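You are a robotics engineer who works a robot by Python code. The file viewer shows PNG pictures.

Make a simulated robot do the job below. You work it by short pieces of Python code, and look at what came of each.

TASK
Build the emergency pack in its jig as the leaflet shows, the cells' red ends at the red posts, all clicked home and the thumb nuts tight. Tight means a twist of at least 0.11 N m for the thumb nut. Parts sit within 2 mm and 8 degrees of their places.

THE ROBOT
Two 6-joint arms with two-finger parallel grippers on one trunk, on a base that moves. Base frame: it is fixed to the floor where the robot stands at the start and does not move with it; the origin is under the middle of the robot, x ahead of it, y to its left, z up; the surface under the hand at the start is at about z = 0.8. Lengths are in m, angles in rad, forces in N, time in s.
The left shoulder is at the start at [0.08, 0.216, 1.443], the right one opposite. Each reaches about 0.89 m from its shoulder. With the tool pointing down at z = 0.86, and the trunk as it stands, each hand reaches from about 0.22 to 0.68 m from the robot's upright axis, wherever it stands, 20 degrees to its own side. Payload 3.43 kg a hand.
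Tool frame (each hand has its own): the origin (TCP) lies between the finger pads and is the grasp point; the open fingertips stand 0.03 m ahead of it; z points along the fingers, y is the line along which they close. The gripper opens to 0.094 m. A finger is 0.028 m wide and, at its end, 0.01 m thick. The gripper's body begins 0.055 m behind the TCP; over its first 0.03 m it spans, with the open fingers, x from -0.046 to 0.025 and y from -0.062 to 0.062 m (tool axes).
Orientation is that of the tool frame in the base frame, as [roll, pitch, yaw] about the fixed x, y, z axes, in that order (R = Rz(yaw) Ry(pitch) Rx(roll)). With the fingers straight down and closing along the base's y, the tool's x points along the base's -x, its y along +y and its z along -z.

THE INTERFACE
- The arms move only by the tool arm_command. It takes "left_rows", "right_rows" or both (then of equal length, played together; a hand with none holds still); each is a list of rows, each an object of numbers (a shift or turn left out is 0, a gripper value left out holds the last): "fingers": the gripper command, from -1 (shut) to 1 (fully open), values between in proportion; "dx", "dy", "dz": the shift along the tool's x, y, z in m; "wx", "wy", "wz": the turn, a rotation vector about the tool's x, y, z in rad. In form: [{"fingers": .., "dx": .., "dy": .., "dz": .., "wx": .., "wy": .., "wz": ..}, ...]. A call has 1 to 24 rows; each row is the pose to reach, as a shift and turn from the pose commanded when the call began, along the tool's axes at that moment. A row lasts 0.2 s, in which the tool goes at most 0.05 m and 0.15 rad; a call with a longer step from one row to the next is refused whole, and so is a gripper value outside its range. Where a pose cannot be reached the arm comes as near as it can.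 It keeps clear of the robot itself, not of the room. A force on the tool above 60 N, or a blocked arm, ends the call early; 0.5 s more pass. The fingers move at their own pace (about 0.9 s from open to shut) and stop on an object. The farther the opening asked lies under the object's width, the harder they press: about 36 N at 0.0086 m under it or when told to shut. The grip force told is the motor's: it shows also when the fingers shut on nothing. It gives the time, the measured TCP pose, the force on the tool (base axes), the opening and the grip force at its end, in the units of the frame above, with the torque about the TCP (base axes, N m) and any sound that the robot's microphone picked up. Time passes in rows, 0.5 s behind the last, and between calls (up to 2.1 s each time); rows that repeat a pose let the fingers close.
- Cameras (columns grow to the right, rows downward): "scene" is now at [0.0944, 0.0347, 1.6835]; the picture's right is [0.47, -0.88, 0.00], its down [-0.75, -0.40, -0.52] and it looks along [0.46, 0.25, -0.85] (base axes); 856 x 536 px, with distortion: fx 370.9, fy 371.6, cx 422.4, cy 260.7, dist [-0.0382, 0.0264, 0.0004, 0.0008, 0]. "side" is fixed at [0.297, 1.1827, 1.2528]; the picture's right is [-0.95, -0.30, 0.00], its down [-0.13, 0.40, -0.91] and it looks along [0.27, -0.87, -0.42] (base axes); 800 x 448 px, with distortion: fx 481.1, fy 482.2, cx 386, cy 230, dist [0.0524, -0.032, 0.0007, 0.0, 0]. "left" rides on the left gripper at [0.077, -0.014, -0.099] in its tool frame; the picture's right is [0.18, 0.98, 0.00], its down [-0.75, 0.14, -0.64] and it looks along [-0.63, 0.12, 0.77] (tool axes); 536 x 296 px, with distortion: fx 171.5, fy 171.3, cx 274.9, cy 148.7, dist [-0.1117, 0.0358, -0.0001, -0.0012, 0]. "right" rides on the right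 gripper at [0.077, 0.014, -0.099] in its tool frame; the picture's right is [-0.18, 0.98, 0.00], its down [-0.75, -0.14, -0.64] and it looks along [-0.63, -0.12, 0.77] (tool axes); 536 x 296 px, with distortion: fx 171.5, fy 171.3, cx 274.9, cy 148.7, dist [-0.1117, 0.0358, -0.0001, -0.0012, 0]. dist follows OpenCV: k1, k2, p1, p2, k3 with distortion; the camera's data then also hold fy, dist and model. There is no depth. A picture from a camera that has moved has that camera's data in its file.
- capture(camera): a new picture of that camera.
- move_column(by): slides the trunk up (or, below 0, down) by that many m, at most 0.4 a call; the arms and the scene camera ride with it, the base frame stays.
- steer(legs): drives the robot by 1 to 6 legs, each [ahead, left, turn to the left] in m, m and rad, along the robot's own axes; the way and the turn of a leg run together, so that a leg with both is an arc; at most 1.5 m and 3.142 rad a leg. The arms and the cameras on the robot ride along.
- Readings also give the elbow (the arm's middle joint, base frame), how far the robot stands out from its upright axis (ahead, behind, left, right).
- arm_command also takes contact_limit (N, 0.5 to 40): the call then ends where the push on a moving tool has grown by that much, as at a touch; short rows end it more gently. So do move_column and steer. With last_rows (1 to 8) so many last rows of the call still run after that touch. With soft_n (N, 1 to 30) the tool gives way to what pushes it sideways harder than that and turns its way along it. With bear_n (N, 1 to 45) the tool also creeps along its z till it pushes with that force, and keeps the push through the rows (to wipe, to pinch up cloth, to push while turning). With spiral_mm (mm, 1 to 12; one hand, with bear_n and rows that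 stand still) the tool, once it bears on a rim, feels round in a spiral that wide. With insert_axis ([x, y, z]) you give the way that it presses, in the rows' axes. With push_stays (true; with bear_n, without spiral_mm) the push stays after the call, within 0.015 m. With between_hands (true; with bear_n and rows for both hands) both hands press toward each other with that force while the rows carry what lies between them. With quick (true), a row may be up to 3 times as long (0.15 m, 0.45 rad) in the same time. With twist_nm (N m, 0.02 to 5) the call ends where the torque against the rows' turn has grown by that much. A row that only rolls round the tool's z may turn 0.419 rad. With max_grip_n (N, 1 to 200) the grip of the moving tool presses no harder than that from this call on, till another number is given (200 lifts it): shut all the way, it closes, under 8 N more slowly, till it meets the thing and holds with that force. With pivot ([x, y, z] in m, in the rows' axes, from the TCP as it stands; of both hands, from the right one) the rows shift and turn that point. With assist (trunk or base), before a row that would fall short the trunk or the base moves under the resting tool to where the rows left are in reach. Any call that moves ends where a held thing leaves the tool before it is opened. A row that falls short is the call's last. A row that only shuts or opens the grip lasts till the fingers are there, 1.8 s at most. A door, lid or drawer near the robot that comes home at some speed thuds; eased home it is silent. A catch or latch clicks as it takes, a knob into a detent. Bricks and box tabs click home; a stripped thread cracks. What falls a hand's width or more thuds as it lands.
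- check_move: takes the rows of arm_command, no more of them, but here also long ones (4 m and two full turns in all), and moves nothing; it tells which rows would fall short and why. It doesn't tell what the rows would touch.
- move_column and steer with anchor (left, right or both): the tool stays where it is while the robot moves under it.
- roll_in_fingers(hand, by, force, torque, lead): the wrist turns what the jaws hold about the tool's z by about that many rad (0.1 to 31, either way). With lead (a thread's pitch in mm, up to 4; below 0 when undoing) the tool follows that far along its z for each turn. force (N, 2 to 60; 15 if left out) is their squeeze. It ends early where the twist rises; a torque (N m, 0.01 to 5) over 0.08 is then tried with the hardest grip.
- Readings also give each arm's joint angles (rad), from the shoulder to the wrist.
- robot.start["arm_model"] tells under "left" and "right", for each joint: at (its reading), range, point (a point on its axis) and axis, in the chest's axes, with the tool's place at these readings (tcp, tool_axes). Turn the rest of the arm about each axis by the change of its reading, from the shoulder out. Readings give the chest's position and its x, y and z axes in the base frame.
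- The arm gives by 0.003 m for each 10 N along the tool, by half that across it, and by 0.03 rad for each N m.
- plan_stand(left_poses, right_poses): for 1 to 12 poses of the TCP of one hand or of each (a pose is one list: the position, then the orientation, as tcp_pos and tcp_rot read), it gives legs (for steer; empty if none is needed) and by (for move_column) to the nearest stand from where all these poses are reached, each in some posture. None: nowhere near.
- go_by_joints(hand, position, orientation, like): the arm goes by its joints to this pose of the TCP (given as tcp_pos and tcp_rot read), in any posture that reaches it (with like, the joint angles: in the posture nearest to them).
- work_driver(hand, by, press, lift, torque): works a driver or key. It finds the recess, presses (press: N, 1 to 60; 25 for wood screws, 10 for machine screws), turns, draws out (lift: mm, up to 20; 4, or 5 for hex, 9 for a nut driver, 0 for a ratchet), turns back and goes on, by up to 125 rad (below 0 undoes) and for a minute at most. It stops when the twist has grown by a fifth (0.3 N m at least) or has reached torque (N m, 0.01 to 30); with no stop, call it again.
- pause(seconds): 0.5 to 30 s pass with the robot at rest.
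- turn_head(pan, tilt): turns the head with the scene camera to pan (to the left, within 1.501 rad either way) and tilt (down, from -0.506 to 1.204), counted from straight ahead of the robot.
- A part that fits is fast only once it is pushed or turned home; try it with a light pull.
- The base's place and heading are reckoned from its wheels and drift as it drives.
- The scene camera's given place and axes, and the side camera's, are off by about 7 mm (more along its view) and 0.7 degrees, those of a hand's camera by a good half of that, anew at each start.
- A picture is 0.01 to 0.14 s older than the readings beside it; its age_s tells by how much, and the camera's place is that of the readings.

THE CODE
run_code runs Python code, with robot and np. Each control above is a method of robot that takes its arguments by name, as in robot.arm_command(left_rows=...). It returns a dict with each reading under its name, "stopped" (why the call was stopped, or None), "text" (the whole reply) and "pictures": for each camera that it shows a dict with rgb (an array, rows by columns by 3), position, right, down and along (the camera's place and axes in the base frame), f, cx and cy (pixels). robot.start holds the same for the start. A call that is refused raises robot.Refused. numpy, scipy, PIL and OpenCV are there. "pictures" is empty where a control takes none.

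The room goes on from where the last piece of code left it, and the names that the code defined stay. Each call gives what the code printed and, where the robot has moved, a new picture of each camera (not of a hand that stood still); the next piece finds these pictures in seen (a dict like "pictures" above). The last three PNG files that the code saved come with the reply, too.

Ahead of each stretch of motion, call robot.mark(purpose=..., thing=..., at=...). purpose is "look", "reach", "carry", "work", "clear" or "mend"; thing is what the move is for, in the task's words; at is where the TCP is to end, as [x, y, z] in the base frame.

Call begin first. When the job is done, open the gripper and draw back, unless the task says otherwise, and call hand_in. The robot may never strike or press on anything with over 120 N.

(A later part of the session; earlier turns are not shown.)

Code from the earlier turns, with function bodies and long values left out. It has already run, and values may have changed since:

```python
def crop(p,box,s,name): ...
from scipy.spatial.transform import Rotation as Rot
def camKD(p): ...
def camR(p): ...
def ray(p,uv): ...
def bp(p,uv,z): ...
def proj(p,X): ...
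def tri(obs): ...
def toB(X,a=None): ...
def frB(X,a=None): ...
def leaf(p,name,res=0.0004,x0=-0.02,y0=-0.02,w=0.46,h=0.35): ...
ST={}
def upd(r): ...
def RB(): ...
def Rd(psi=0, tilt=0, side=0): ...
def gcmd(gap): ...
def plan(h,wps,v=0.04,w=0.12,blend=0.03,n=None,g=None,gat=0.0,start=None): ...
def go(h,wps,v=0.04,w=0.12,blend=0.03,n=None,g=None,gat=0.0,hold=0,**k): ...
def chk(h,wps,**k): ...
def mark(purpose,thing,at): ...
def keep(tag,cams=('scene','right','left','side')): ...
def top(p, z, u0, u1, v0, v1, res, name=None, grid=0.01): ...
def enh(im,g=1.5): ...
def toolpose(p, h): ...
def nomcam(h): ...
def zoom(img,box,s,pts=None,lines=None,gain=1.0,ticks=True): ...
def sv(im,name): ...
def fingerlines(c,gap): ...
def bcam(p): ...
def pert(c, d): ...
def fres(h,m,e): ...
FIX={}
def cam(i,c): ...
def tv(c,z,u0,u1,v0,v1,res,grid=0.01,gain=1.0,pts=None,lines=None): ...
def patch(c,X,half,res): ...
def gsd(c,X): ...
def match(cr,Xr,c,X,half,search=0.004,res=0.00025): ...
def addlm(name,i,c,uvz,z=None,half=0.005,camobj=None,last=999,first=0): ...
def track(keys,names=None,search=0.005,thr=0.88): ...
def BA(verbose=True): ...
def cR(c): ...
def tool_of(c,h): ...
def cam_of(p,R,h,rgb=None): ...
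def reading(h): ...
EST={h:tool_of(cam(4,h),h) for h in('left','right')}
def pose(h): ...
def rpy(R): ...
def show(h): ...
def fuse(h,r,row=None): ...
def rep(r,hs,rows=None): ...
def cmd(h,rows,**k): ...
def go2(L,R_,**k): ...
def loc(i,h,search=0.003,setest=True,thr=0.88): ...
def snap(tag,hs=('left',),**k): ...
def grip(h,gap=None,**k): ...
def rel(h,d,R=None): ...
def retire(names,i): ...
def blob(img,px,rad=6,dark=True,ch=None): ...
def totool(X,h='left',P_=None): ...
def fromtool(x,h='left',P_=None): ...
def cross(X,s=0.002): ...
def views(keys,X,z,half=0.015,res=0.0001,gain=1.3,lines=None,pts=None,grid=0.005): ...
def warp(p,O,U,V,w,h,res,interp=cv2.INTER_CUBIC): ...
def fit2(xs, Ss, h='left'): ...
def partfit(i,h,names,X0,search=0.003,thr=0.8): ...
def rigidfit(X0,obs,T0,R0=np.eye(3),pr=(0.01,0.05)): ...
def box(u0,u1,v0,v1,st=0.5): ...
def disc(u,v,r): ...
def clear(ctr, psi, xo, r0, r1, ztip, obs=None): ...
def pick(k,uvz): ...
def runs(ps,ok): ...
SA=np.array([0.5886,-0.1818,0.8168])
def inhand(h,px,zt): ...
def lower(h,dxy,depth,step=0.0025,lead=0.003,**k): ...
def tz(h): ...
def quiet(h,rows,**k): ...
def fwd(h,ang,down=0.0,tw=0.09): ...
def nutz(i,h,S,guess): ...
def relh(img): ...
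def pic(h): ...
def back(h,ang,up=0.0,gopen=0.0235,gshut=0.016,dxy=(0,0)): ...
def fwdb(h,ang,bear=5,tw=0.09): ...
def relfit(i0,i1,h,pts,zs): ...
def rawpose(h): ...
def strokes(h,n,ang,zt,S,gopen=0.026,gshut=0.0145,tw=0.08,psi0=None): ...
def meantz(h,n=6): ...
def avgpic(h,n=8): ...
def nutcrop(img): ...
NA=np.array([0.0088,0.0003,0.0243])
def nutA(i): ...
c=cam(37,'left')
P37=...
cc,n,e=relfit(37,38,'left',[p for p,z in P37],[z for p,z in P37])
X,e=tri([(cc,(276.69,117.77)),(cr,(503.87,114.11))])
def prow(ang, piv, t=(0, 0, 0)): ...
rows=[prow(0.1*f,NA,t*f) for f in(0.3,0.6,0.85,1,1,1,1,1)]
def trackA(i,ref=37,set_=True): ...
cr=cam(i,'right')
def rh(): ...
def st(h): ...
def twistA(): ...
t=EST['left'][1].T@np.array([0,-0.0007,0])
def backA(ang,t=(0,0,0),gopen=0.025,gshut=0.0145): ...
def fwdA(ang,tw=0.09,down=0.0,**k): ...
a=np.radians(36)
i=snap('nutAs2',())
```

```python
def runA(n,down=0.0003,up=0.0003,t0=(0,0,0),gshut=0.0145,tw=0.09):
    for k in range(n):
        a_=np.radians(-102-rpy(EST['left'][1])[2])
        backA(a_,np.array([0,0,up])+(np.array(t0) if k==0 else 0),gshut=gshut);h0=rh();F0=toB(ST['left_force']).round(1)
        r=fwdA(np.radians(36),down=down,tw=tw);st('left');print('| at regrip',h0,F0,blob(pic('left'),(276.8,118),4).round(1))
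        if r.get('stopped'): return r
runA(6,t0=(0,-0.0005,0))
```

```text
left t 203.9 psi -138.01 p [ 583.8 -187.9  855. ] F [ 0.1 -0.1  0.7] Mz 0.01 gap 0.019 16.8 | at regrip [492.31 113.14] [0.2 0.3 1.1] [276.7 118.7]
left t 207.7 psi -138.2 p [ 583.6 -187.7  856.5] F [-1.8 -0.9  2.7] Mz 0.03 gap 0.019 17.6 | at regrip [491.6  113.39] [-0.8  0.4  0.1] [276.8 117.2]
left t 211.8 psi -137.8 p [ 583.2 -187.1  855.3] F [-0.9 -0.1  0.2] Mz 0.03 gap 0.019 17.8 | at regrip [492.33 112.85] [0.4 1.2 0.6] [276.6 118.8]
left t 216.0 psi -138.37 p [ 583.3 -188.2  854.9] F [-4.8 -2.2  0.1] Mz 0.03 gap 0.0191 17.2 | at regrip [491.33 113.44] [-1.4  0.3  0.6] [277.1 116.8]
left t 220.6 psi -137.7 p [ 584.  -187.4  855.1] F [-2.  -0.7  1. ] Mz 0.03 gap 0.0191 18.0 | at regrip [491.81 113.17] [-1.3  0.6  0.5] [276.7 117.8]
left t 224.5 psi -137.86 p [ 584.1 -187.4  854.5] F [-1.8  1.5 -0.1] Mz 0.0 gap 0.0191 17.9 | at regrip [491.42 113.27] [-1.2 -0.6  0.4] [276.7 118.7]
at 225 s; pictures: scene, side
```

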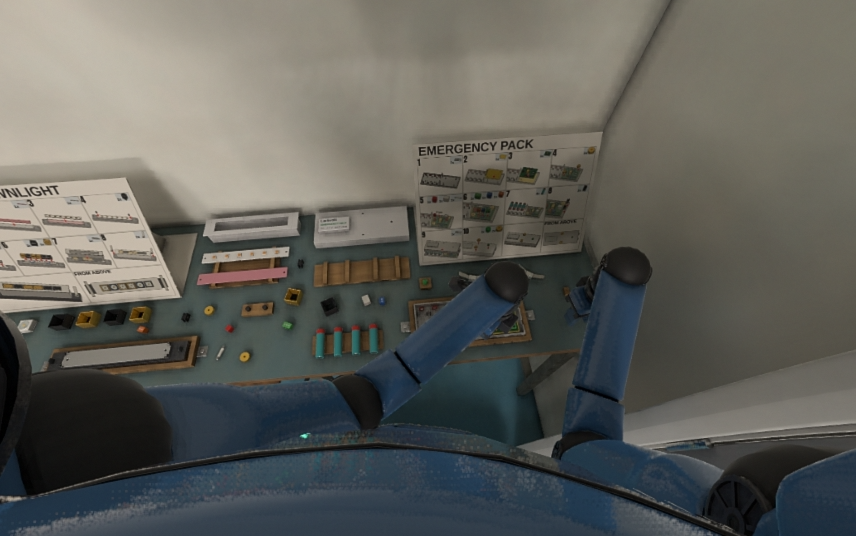

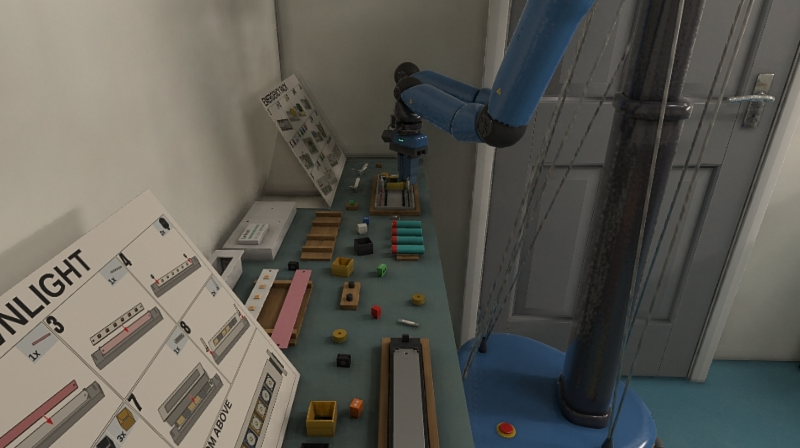

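```python
crA=cam(39,'right')
def hA_():
    px=rh();d=ray(crA,px)[0];o=crA['position'];t=(-0.1820-o[1])/d[1];return ((o+t*d)*1000).round(1)
def pairA(t=(0,0,0),n=2,a=np.radians(36),gopen=0.025,gshut=0.0155):
    # starts and ends open at the beginning of the stroke
    tt=EST['left'][1].T@np.array(t,float);rows=[]
    for k in range(n):
        rows.append(dict(prow(0,NA,tt*(k>0)),fingers=gcmd(gshut)))
        rows+=[prow(a*f,NA,tt*(k>0)) for f in(0.23,0.465,0.70,0.92,1.0)]
        rows.append(dict(rows[-1],fingers=gcmd(gopen)))
        rows+=[prow(a*f,NA,tt*(1 if k>0 else 1-f)) for f in(0.77,0.535,0.30,0.08,0.0)]
    return quiet('left',rows)
a_=np.radians(-102-rpy(EST['left'][1])[2]);tt=EST['left'][1].T@np.array([-0.0005,0,0.0003])
quiet('left',[dict(fingers=gcmd(0.025))]+[prow(-a_*f,NA,tt*f) for f in(0.22,0.45,0.68,0.9,1.0)]);st('left');print(hA_(),blob(pic('left'),(276.8,118),4).round(1))
for k in range(5):
    r=pairA();st('left');print(hA_(),blob(pic('left'),(276.8,118),4).round(1))
    if r.get('stopped'):break
```

```text
left t 226.5 psi -102.35 p [ 588.1 -189.4  855.7] F [-0.1  0.3  0.5] Mz 0.01 gap 0.025 0.0 [ 589.1 -182.   831.7] [277.3 118.5]
left t 234.0 psi -102.36 p [ 587.7 -189.7  855.5] F [ 0.5 -0.1  0.2] Mz 0.0 gap 0.0249 0.1 [ 589.2 -182.   831.3] [277.5 119.1]
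left t 241.1 psi -102.3 p [ 587.8 -189.8  855.6] F [-0.2  0.5 -0.3] Mz 0.03 gap 0.0248 0.1 [ 589.1 -182.   831.4] [276.8 117. ]
left t 248.0 psi -102.3 p [ 588.2 -190.   855.5] F [-0.2 -1.1  0.6] Mz -0.03 gap 0.0251 0.0 [ 589.1 -182.   831.3] [276.1 117. ]
left t 254.9 psi -102.03 p [ 588.2 -190.   855.2] F [ 0.6  0.2 -0.8] Mz 0.01 gap 0.0247 0.1 [ 589.2 -182.   831.1] [276.6 118. ]
left t 261.9 psi -102.08 p [ 588.4 -189.9  855.3] F [-0.  -0.7  0.2] Mz 0.02 gap 0.025 0.0 [ 589.2 -182.   831. ] [276.3 118.1]
at 262 s; pictures: scene, left, side
```

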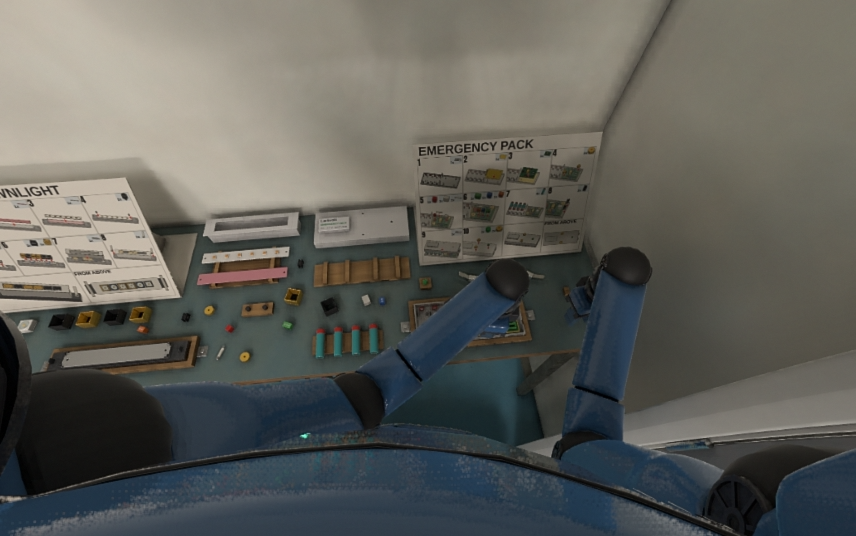

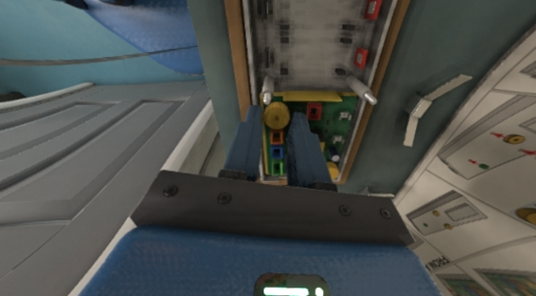

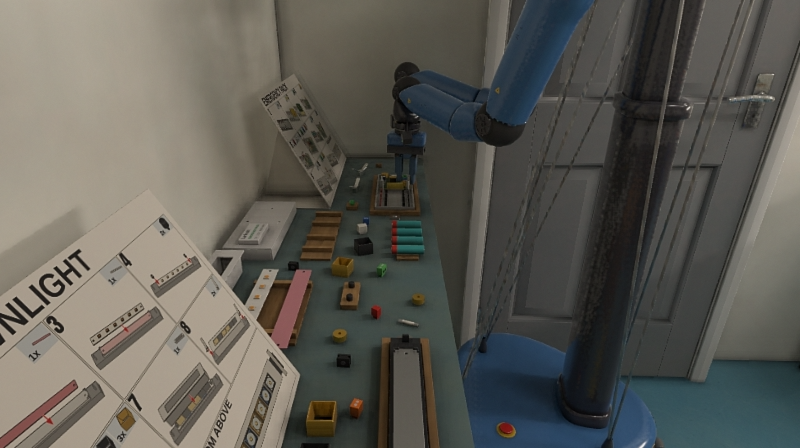

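```python
for k in range(13):
    r=pairA(t=(0,0,-0.0003) if k in(2,7) else (0,0,0));st('left');h=hA_();print(h,blob(pic('left'),(276.8,117),4).round(1))
    if r.get('stopped') or h[2]<829.3:break
```

```text
left t 269.0 psi -102.14 p [ 588.5 -189.9  855.4] F [-0.3  0.6  0.5] Mz 0.02 gap 0.0255 0.1 [ 588.3 -182.   830.8] [274.5 117.5]
left t 276.4 psi -102.14 p [ 588.5 -190.1  855.2] F [-1.1  0.   0. ] Mz -0.04 gap 0.0247 0.0 [ 589.4 -182.   830.4] [276.3 117.7]
left t 284.0 psi -102.09 p [ 588.4 -189.9  854.9] F [ 0.8 -0.1 -0.3] Mz 0.0 gap 0.025 0.0 [ 589.3 -182.   830.4] [277.1 118.7]
left t 291.0 psi -102.09 p [ 588.3 -189.8  854.9] F [-0.7  0.3 -0.2] Mz 0.0 gap 0.025 0.0 [ 589.  -182.   830.2] [277.  118.2]
left t 297.9 psi -102.09 p [ 588.2 -189.7  854.9] F [-0.8 -0.4  0.9] Mz -0.02 gap 0.0247 0.0 [ 589.1 -182.   830.2] [276.4 117.5]
left t 304.8 psi -102.18 p [ 588.1 -189.8  855. ] F [-0.6  0.5 -0.2] Mz -0.01 gap 0.0251 0.1 [ 588.9 -182.   830.2] [275.9 116.4]
left t 311.4 psi -102.25 p [ 588.4 -190.   854.9] F [ 0.2 -0.7  0.1] Mz 0.01 gap 0.0249 0.0 [ 589.  -182.   830.1] [275.8 116.7]
left t 318.1 psi -102.27 p [ 588.5 -190.1  854.7] F [-0.1 -0.2 -0.9] Mz 0.02 gap 0.0249 0.0 [ 588.9 -182.   829.9] [275.9 116.9]
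left t 324.6 psi -102.19 p [ 588.4 -189.9  854.7] F [ 0.3  0.1 -0.4] Mz 0.01 gap 0.0251 0.1 [ 589.8 -182.   830.7] [276.6 117.1]
left t 331.4 psi -102.12 p [ 588.3 -190.3  854.7] F [-0.6  0.2 -0.1] Mz -0.04 gap 0.025 0.0 [ 591.8 -182.   833.6] [276.7 115.7]
left t 338.5 psi -102.14 p [ 588.3 -190.4  854.8] F [ 0.2  0.  -1.2] Mz -0.01 gap 0.0251 0.0 [ 593.4 -182.   835.8] [275.9 117.3]
left t 345.2 psi -102.24 p [ 588.5 -190.4  854.9] F [-0.1 -0.1 -0.8] Mz -0.01 gap 0.0251 0.1 [ 593.5 -182.   835.3] [275.8 116.9]
left t 352.1 psi -102.23 p [ 588.6 -190.5  854.9] F [ 0.3 -0.4 -1. ] Mz -0.03 gap 0.0255 0.1 [ 593.7 -182.   835.7] [275.9 116.9]
at 352 s; pictures: scene, side
```

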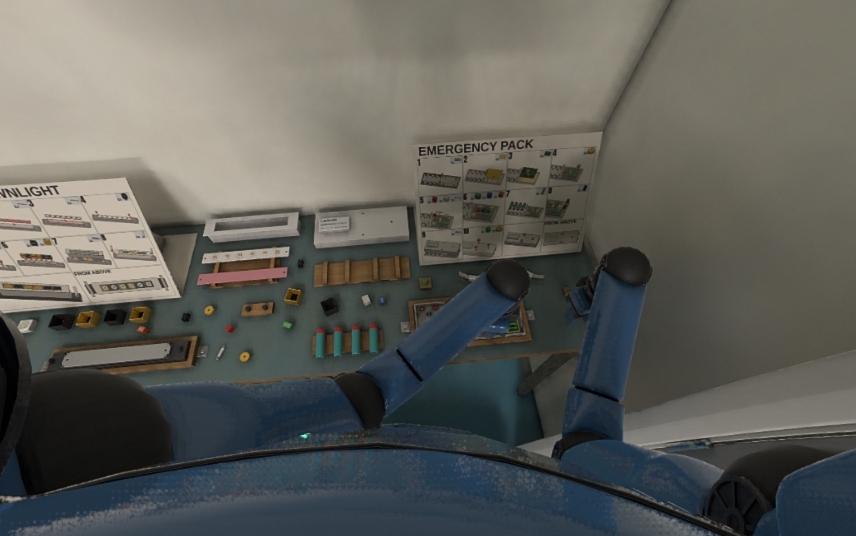

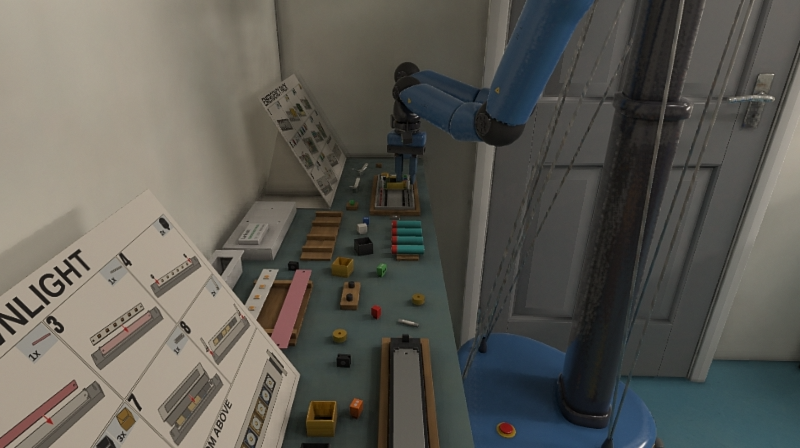

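```python
i=snap('nutAs45',())
im=avgpic('right',4)
def rh(g=(488,112.3)):
    return blob(avgpic('right',2),g,5).round(2)
print(rh(),hA_())
sv(np.hstack([zoom(im.astype(np.uint8),(450,80,536,150),9,gain=1.6,pts=[rh(),proj(crA,[0.5892,-0.182,0.8291])]),zoom(avgpic('left',4).astype(np.uint8),(240,80,330,150),9,gain=1.6)]),'b.png')
```

```text
log 41 nutAs45
[488.87 111.55] [ 589.  -182.   829.1]
at 352 s; pictures: b.png
```

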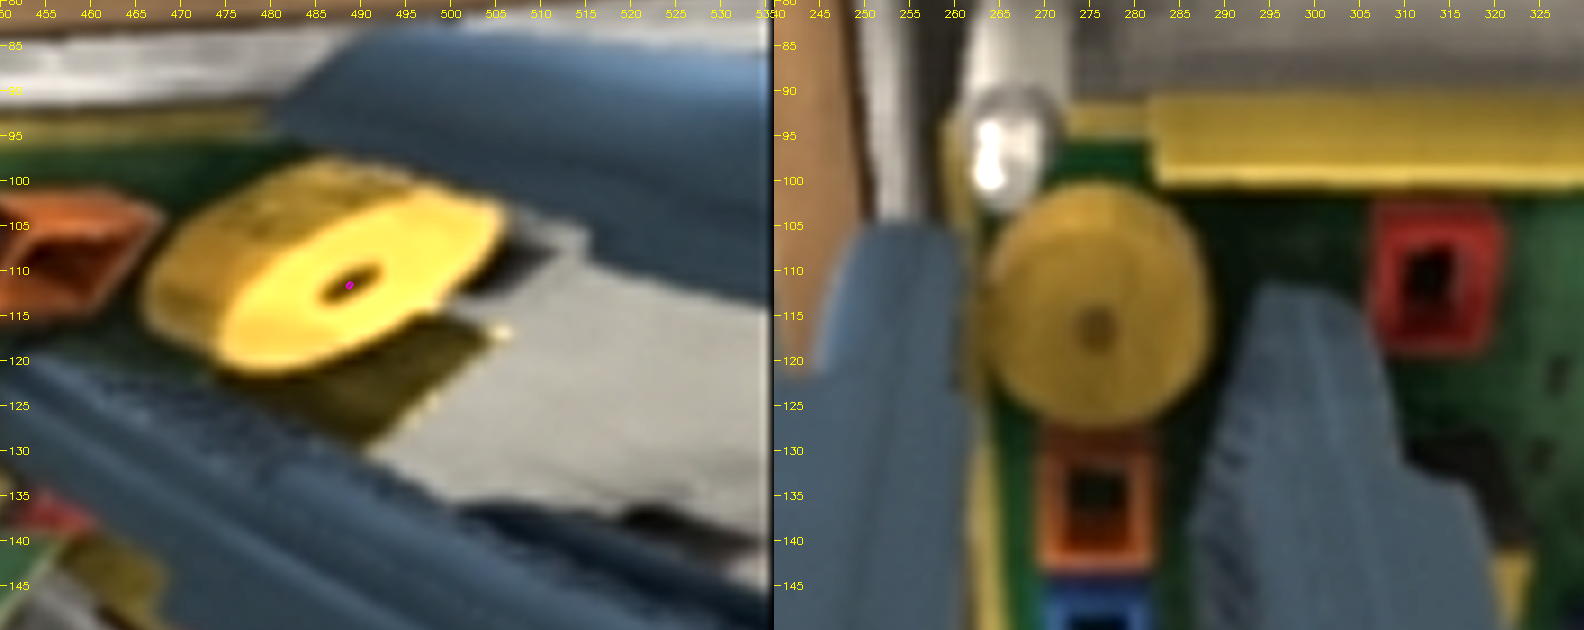

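```python
r=grip('left')
for k in range(6):
    r=quiet('left',[prow(np.radians(36)*f,NA) for f in np.linspace(0.125,1,8)],twist_nm=0.11);st('left');print('twist',twistA())
    if r.get('stopped') or twistA()>0.075:break
    backA(np.radians(-102-rpy(EST['left'][1])[2]),gshut=0.0);print('   ',hA_())
```

```text
left t 352.6 est [ 588.7 -190.6  854.9] [   0.11    0.04 -102.2 ] read [ 589.2 -190.9  854.7] [   0.09    0.06 -102.14] F [-1.2  0.3  0.4] M [ 0.03 -0.02  0.04] gap 0.0185 gf 36.2 chest 1.3832
>> ['stopped in row 2 (left hand): the torque grew by the amount asked; the commanded pose is now the measured one']
left t 353.5 psi -104.67 p [ 587.6 -190.3  854.5] F [-0.   0.3  1.6] Mz -0.03 gap 0.0185 35.9 twist -0.03
at 353 s; pictures: scene, left, side
```

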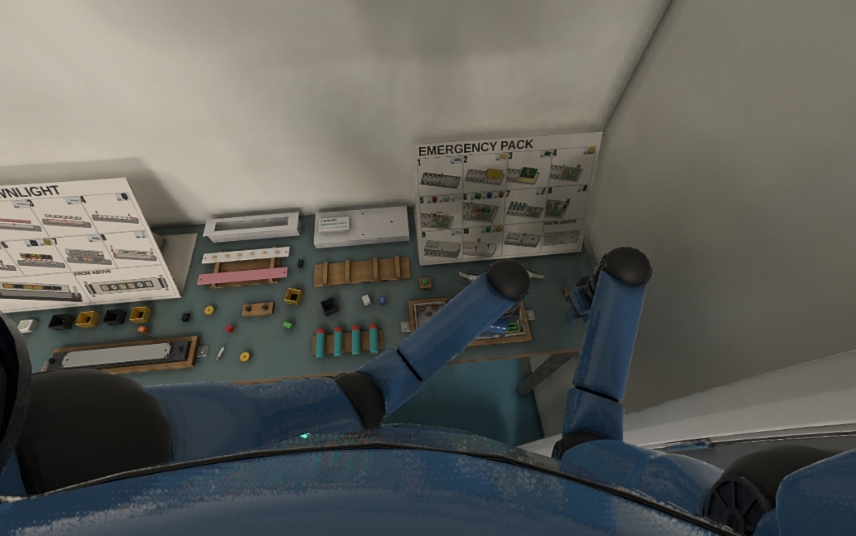

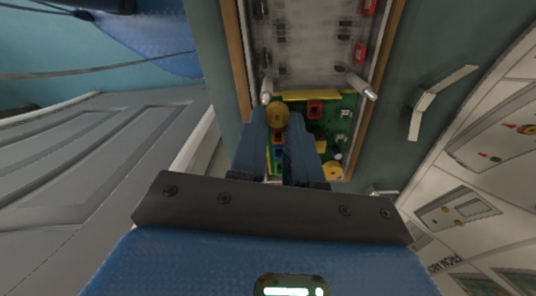

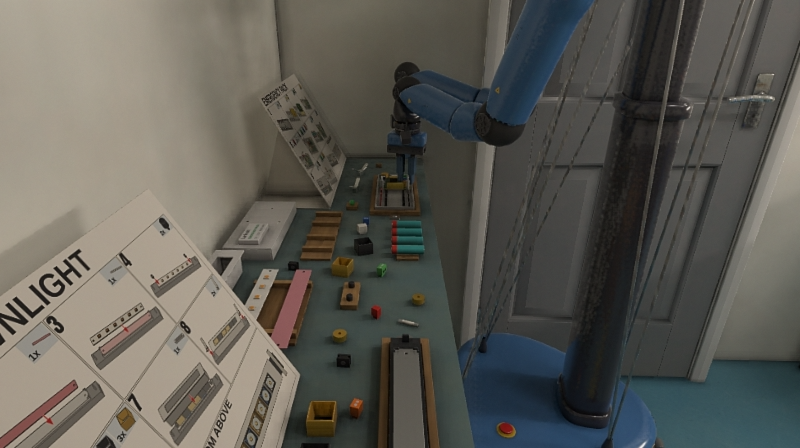

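```python
a=np.radians(138+rpy(EST['left'][1])[2])
r=quiet('left',[prow(a*f,NA) for f in np.linspace(0.1,1,10)],twist_nm=0.22);st('left');print('twist',twistA(),toB(ST['left_torque']))
```

```text
left t 357.7 psi -137.59 p [ 584.3 -186.7  855.1] F [-0.7  0.2 -1.3] Mz 0.08 gap 0.0185 36.2 twist 0.07 [-0.0198  0.0375  0.08  ]
at 358 s; pictures: scene, left, side
```

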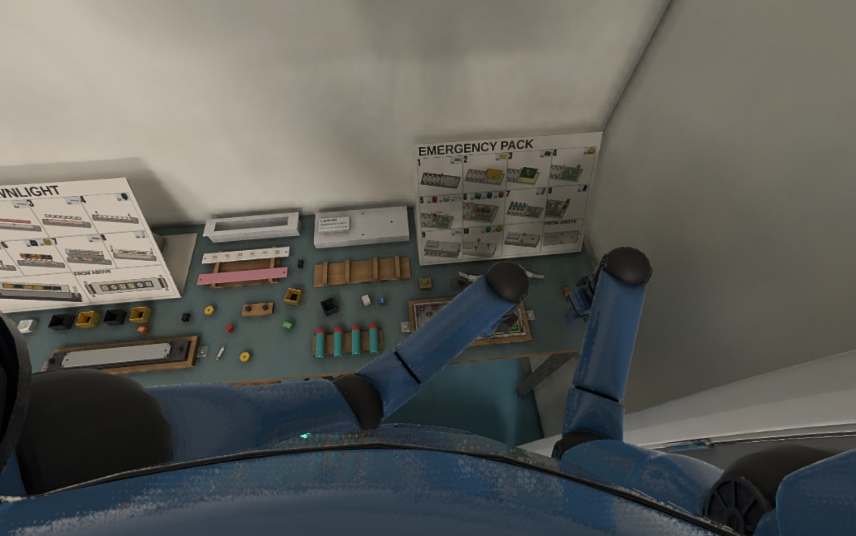

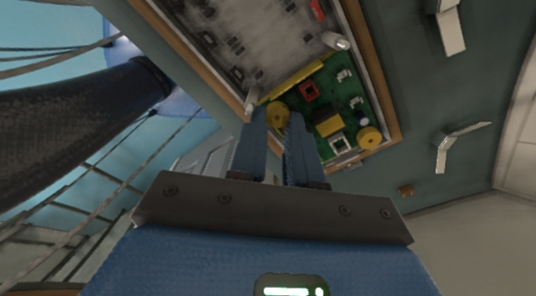

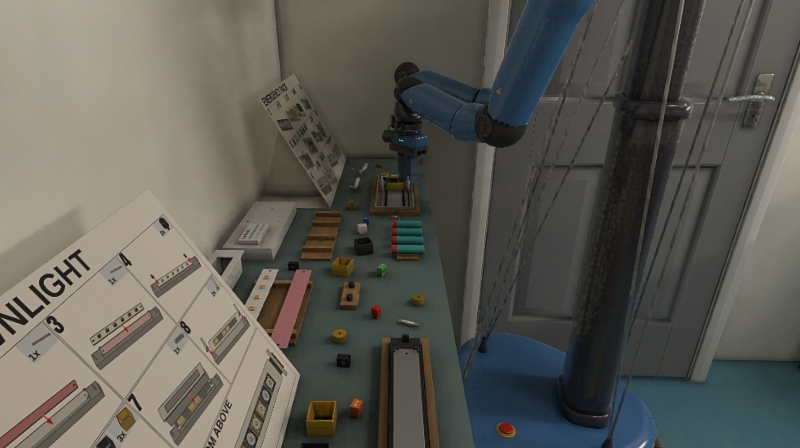

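```python
im0=im.copy()
a_=np.radians(-102-rpy(EST['left'][1])[2])
quiet('left',[dict(fingers=gcmd(0.025))]+[prow(-a_*f,NA) for f in(0.22,0.45,0.68,0.9,1.0)]);st('left');print(hA_())
im1=avgpic('right',16)
def nz(im):
    z=zoom(np.clip(im/im[108:112,492:497].mean()*190,0,255).astype(np.uint8),(460,92,510,126),15,gain=1.0,ticks=False);return z
sv(np.hstack([nz(im0),nz(im1)]),'a.png')
```

```text
left t 359.5 psi -102.3 p [ 588.6 -190.2  855.3] F [ 0.5 -0.8 -0.5] Mz -0.04 gap 0.0242 0.1 [ 589.  -182.   829.1]
at 360 s; pictures: scene, left, side, a.png
```

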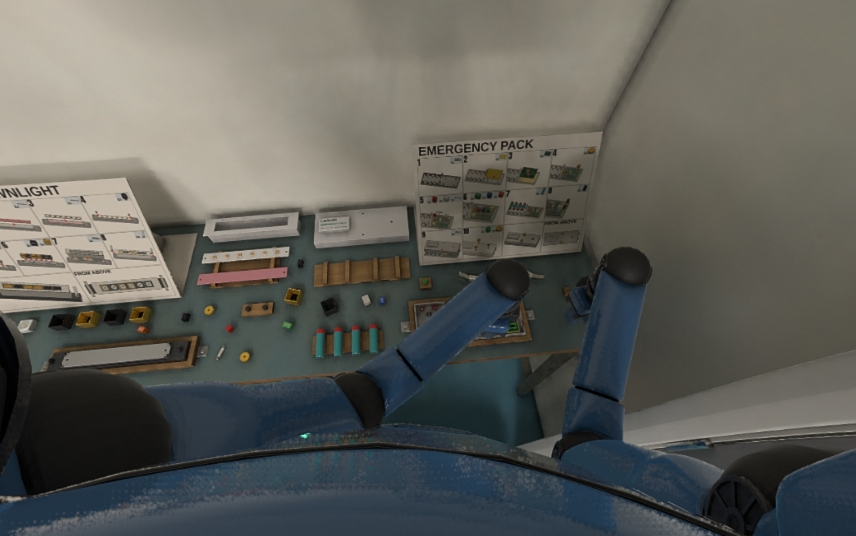

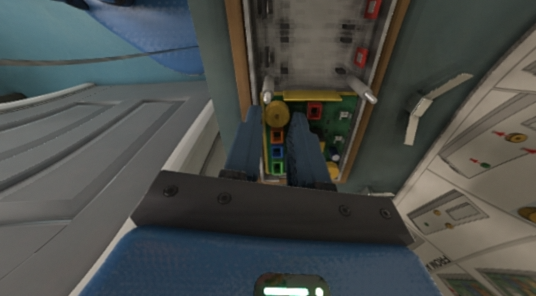

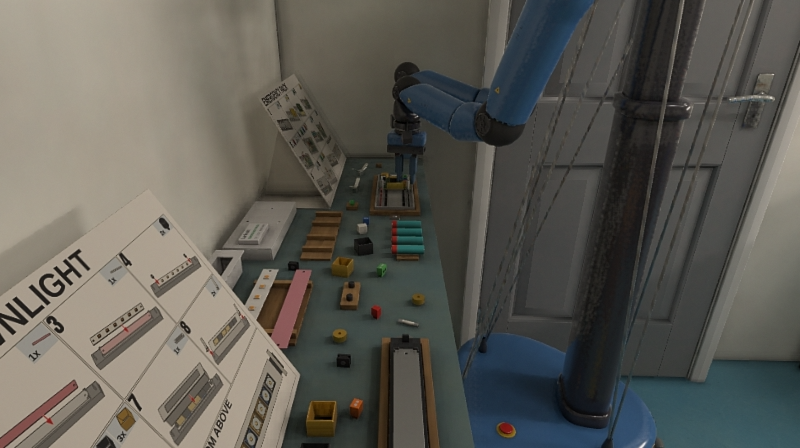

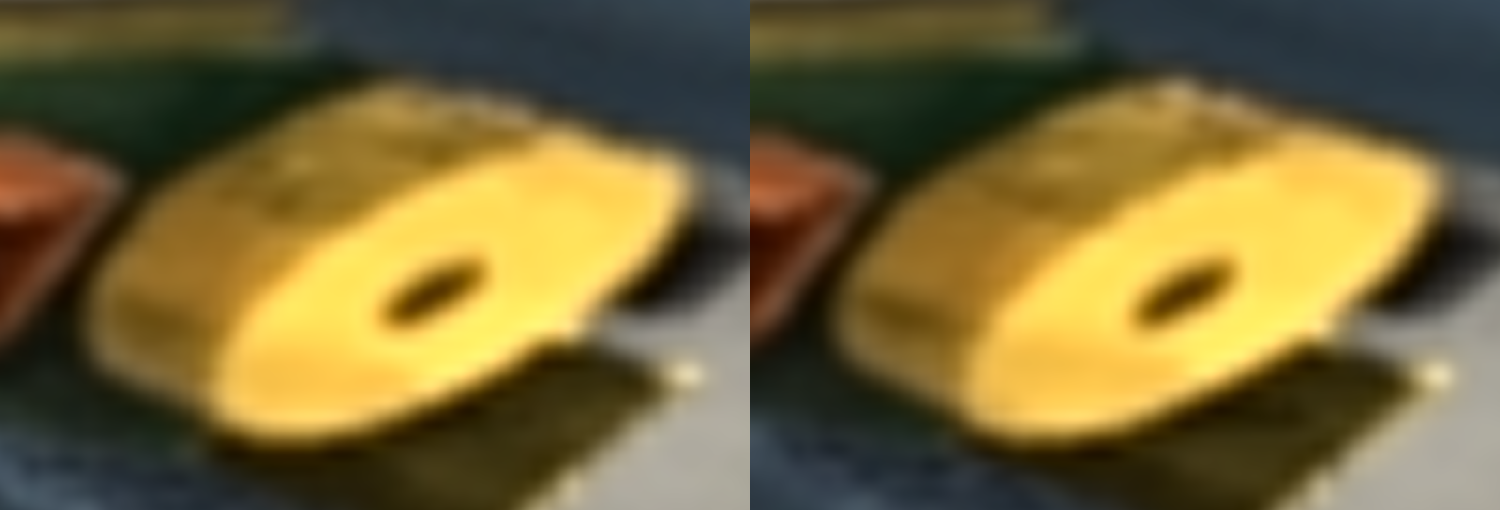

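```python
r=grip('left')
r=quiet('left',[prow(np.radians(36)*f,NA) for f in np.linspace(0.1,1,10)],twist_nm=0.14);st('left');print('twist',twistA())
```

```text
left t 360.3 est [ 588.5 -190.3  855.2] [  -0.1    -0.06 -102.3 ] read [ 588.7 -189.5  855.2] [  -0.15    0.   -102.31] F [-1.3  0.5 -0.4] M [0.01 0.01 0.03] gap 0.0186 gf 35.9 chest 1.3832
>> ['stopped in row 2 (left hand): the torque grew by the amount asked; the commanded pose is now the measured one']
left t 361.1 psi -104.06 p [ 588.2 -190.   855.3] F [-0.5  0.5  0.6] Mz -0.08 gap 0.0186 36.2 twist -0.09
at 361 s; pictures: scene, left, side
```

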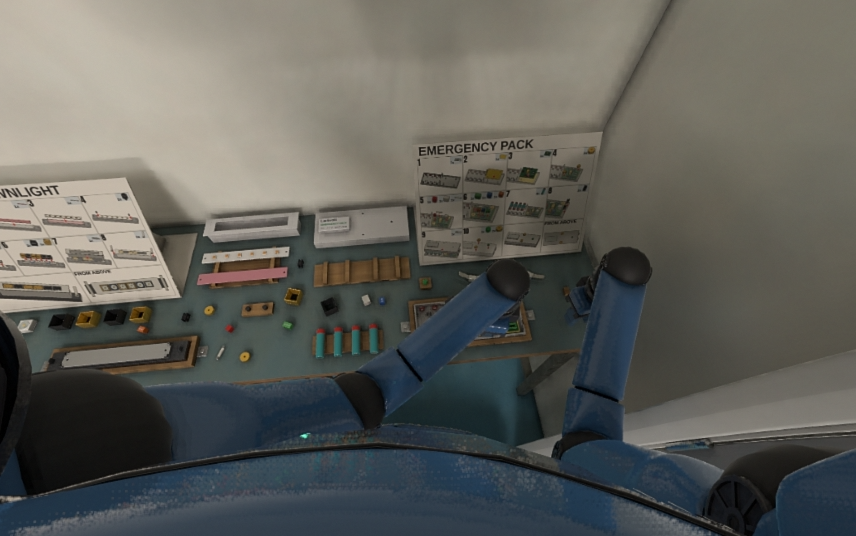

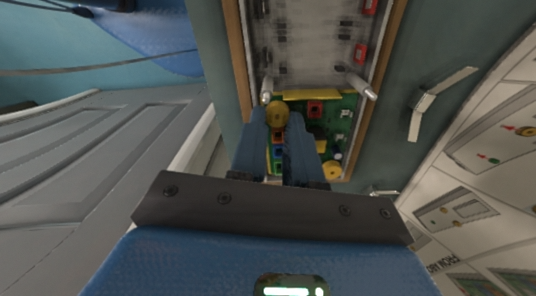

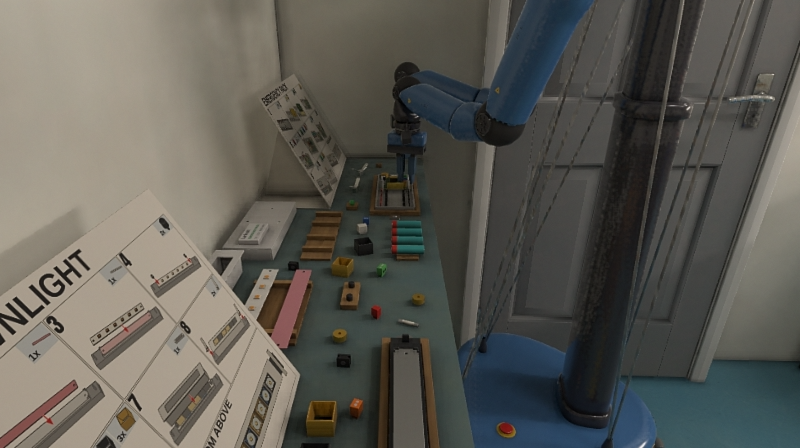

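```python
a=np.radians(137+rpy(EST['left'][1])[2])
r=quiet('left',[prow(a*f,NA) for f in np.linspace(0.125,1,8)]);st('left');print('twist',twistA())
mark('clear','thumb nut',[0.584,-0.187,0.90])
r=grip('left',0.025)
# measure the step 5 parts from the pictures so far
def multi(ks,X,z,half=0.02,res=0.0001,gain=1.4,**k): return views(ks,X,z,half=half,res=res,gain=gain,**k)
sv(np.vstack([multi([(0,'left'),(1,'left'),(16,'left'),(36,'left')],[0.652,0.399],0.82),multi([(0,'left'),(8,'scene'),(16,'left'),(36,'left')],[0.588,0.418],0.805,half=0.025,res=0.000125),multi([(0,'right'),(8,'left'),(11,'left'),(12,'left')],[0.688,0.082],0.82)]),'a.png')
```

```text
left t 363.1 psi -136.21 p [ 583.6 -187.7  855.6] F [-0.4  1.  -0.9] Mz 0.16 gap 0.0186 36.1 twist 0.15
left t 363.9 est [ 583.7 -187.9  855.5] [  -0.16   -0.18 -136.81] read [ 584.4 -187.5  855.5] [  -0.15   -0.17 -136.74] F [ 0.2 -0.7  0. ] M [ 0.    0.   -0.01] gap 0.0254 gf 0.1 chest 1.3832
at 364 s; pictures: scene, left, side, a.png
```

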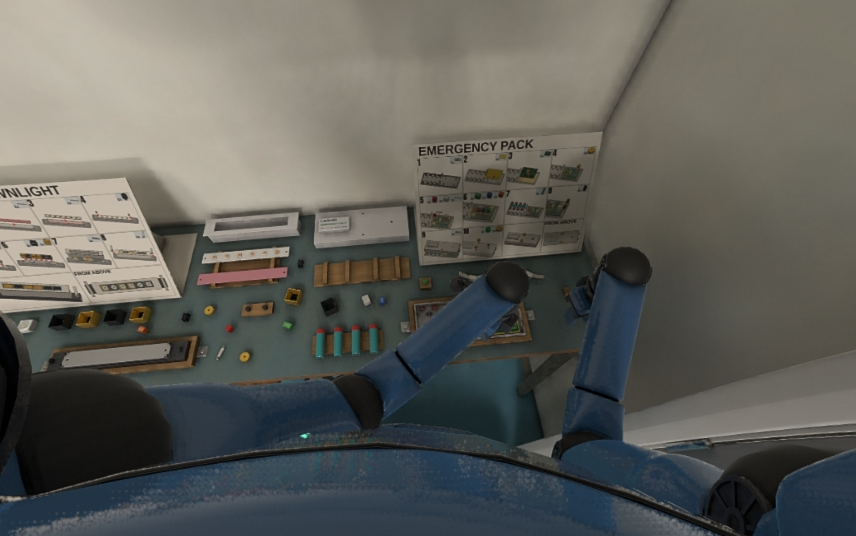

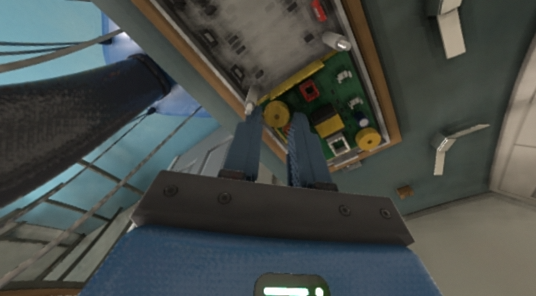

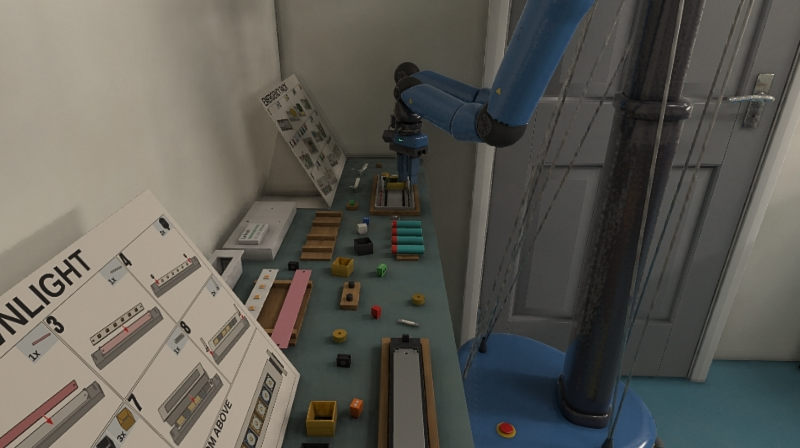

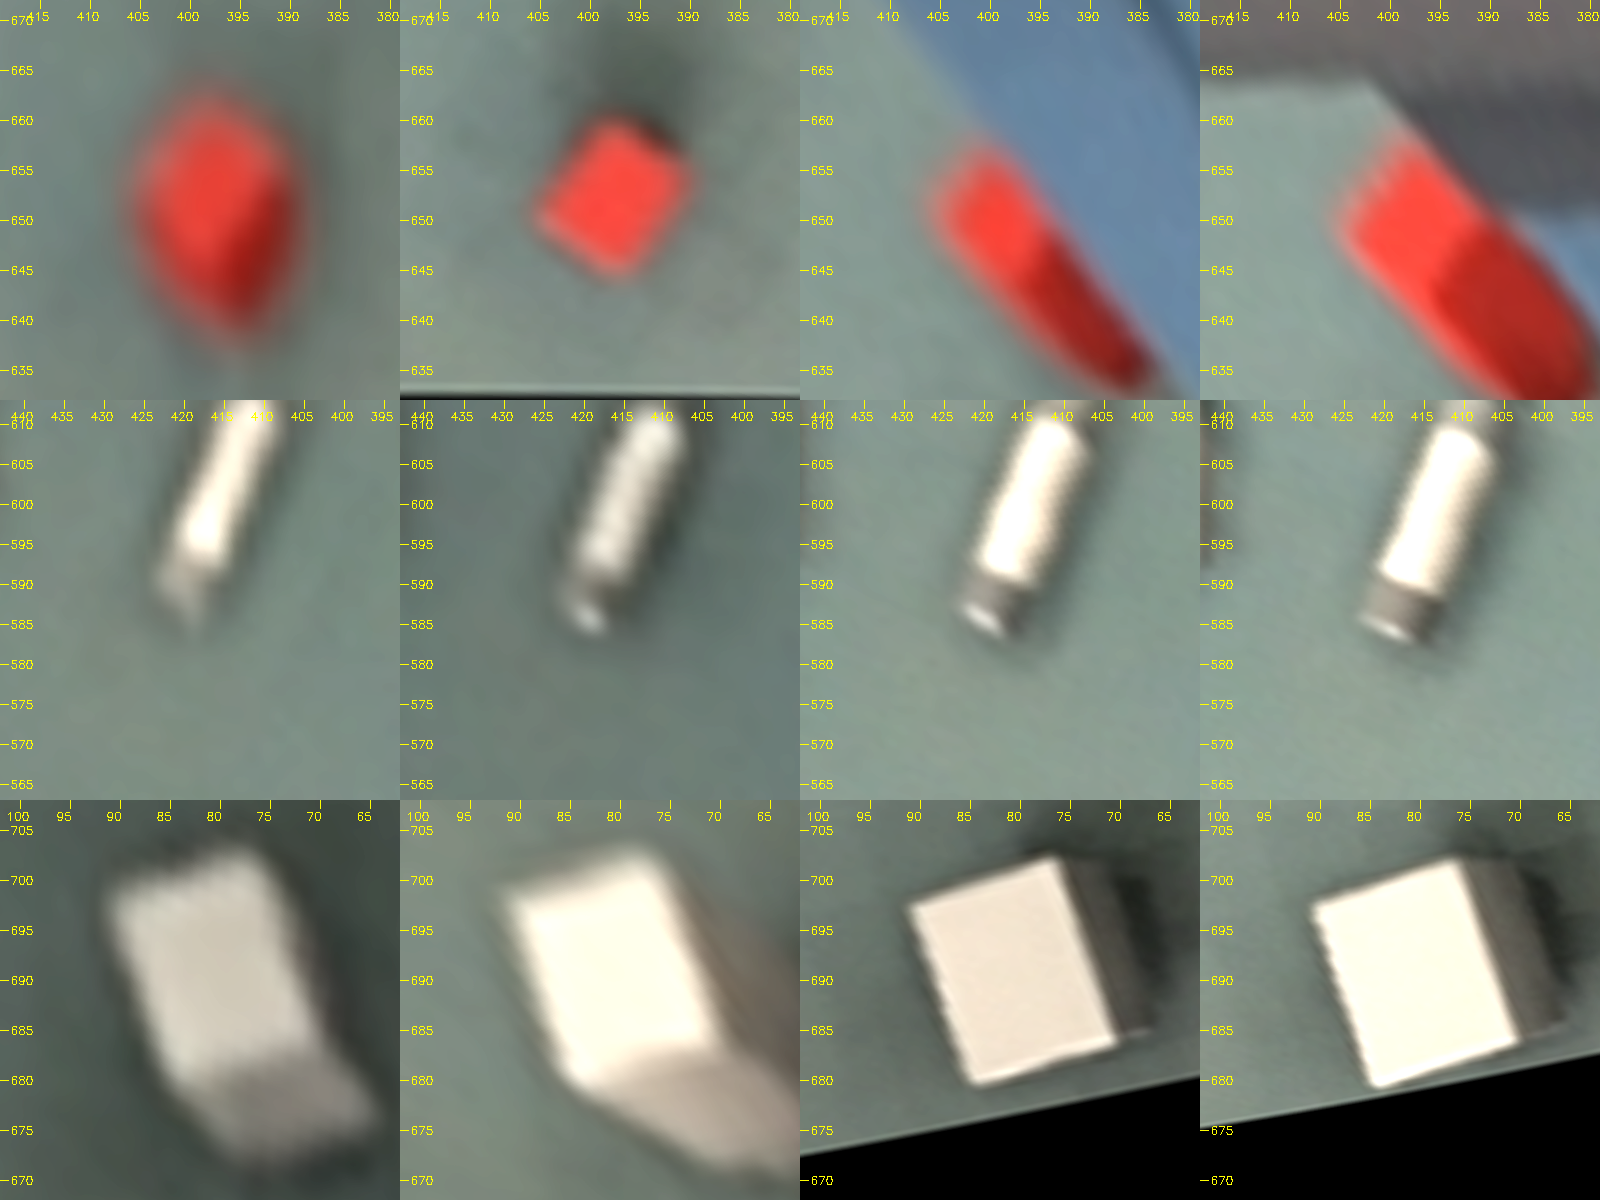

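```python
Rt=Rd(-37);pt=np.array([0.6523,0.3978,0.868])-Rt@[0.003,0,0]
mark('reach','red plug',pt-[0,0,0.028])
W=[rel('left',[0,0,0.05]),([0.62,-0.05,0.912],Rd(-100)),(pt+[0,-0.02,0.035],Rt),(pt,Rt)]
chk('left',W,w=0.14)
r=go('left',W,blend=0.02,w=0.14,g=0.021,gat=0.4)
i=snap('overred')
sv(np.hstack([multi([(i,'left')],[0.652,0.398],0.8195,half=0.018,res=0.00005),multi([(i,'left')],[0.600,0.415],0.805,half=0.0216,res=0.00006,gain=1.1)]),'a.png')
```

```text
every row is in reach
left t 368.4 est [653.4 395.1 867.2] [  0.24  -0.07 -36.78] read [653.  395.  866.3] [  0.26  -0.11 -36.76] F [-0.6 -0.7 -0.3] M [ 0.03 -0.02 -0.02] gap 0.0214 gf 0.0 chest 1.3832
log 42 overred
loc left {'nut3': 0.4, 'kb3': 0.3, 'boltL': 0.0} shift [ 1.2 -0.4  0.1] -> [654.5 394.7 867.3] [  0.26  -0.13 -36.81]
at 368 s; pictures: scene, left, side, a.png
```

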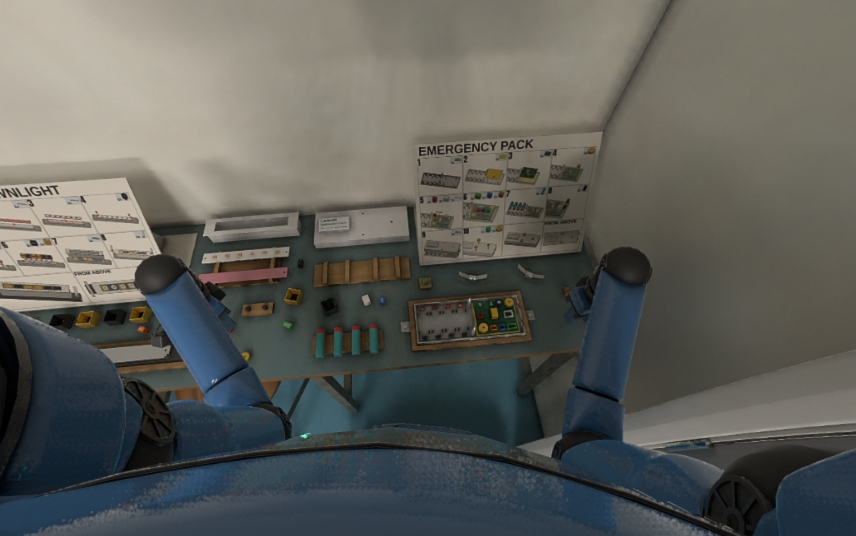

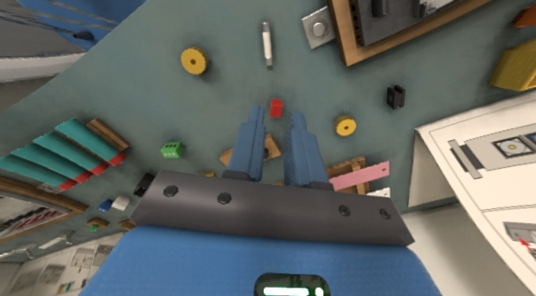

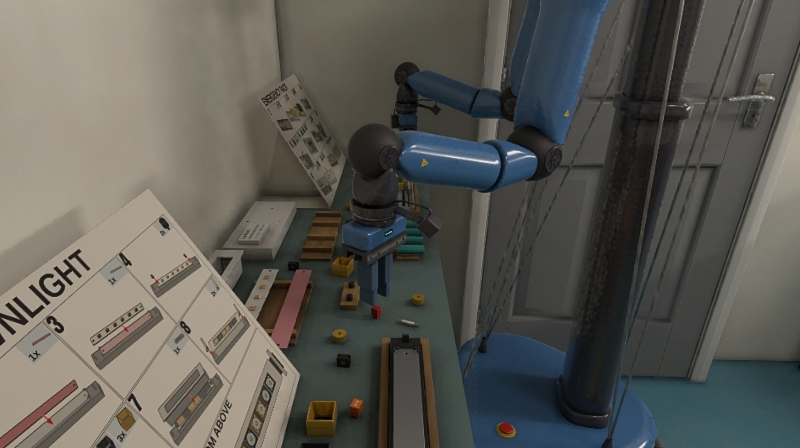

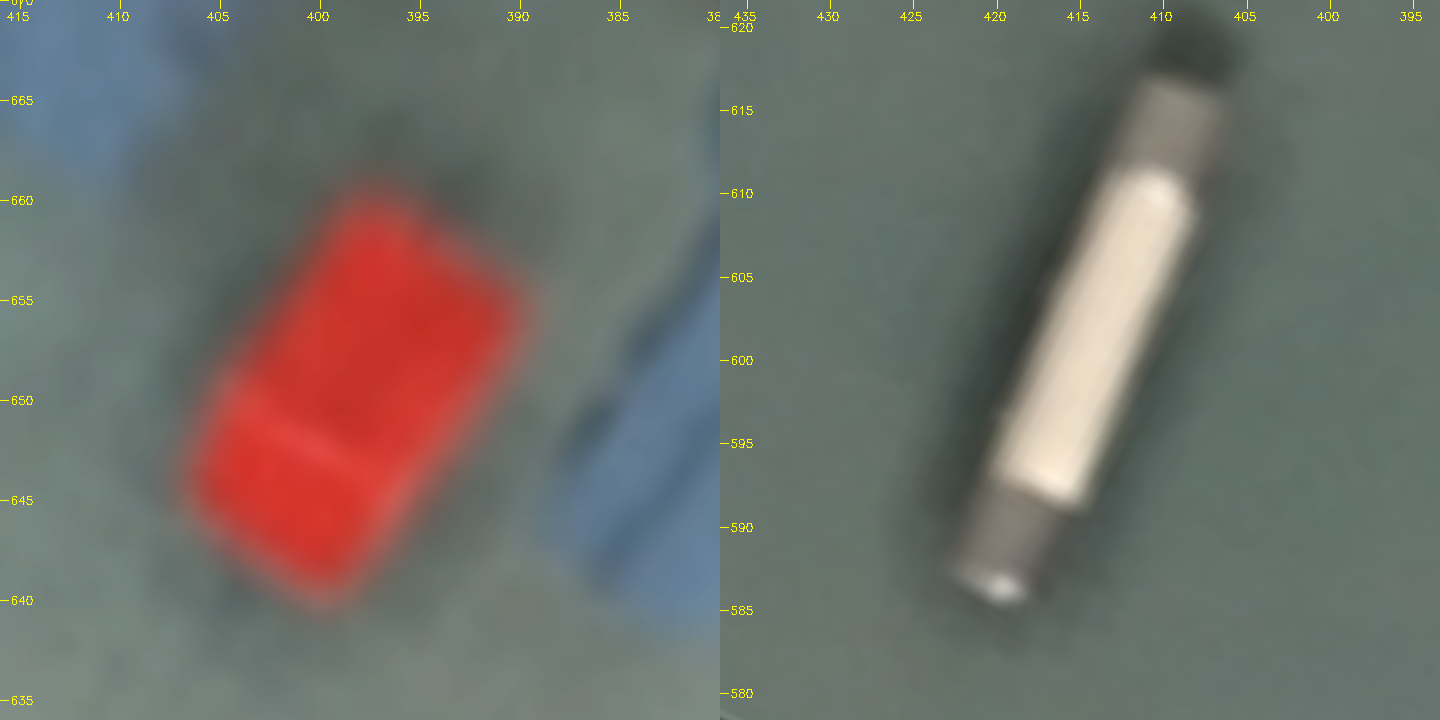

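```python
pt=np.array([0.6526,0.39705,0.8405])-EST['left'][1]@[0.003,0,0]
r=go('left',[(pt+[0,0,0.012],None),(pt,None)],v=0.015,blend=0.005)
r=grip('left')
i=snap('redgrip')
def tool_view(h,img,z,half=0.02,res=0.00005,gain=1.5,cx=0.0,cy=0.0,pts=None,lines=None):
    # view of the plane tool z = z, drawn like the bench views for psi = 0 (up = -x, left = +y)
    c=cam_of(np.zeros(3),np.diag([-1.,1,-1]),h,img)
    return tv(c,-z,-cx-half,-cx+half,cy-half,cy+half,res,0.005,gain,pts,lines)
ztop=EST['left'][0][2]-0.8195;print(ztop)
sv(tool_view('left',avgpic('left',4).astype(np.uint8),ztop),'a.png')
```

```text
left t 369.4 est [654.3 395.9 840.3] [  0.23  -0.07 -36.79] read [653.4 397.  839. ] [  0.15   0.   -36.7 ] F [0.2 0.3 0. ] M [-0.01 -0.02 -0.04] gap 0.0214 gf 0.0 chest 1.3832
left t 370.1 est [654.  396.2 840.2] [  0.22  -0.04 -36.78] read [653.5 397.  838.7] [  0.15   0.   -36.7 ] F [0.  0.4 0.4] M [0.   0.01 0.05] gap 0.0093 gf 35.6 chest 1.3832
log 43 redgrip
loc left {'nut3': 0.1, 'boltL': 0.3, 'wallFL': 0.3} shift [ 0.3 -0.4  0. ] -> [654.3 395.8 840.2] [  0.24  -0.03 -36.8 ]
0.020709006423226928
at 370 s; pictures: scene, left, side, a.png
```

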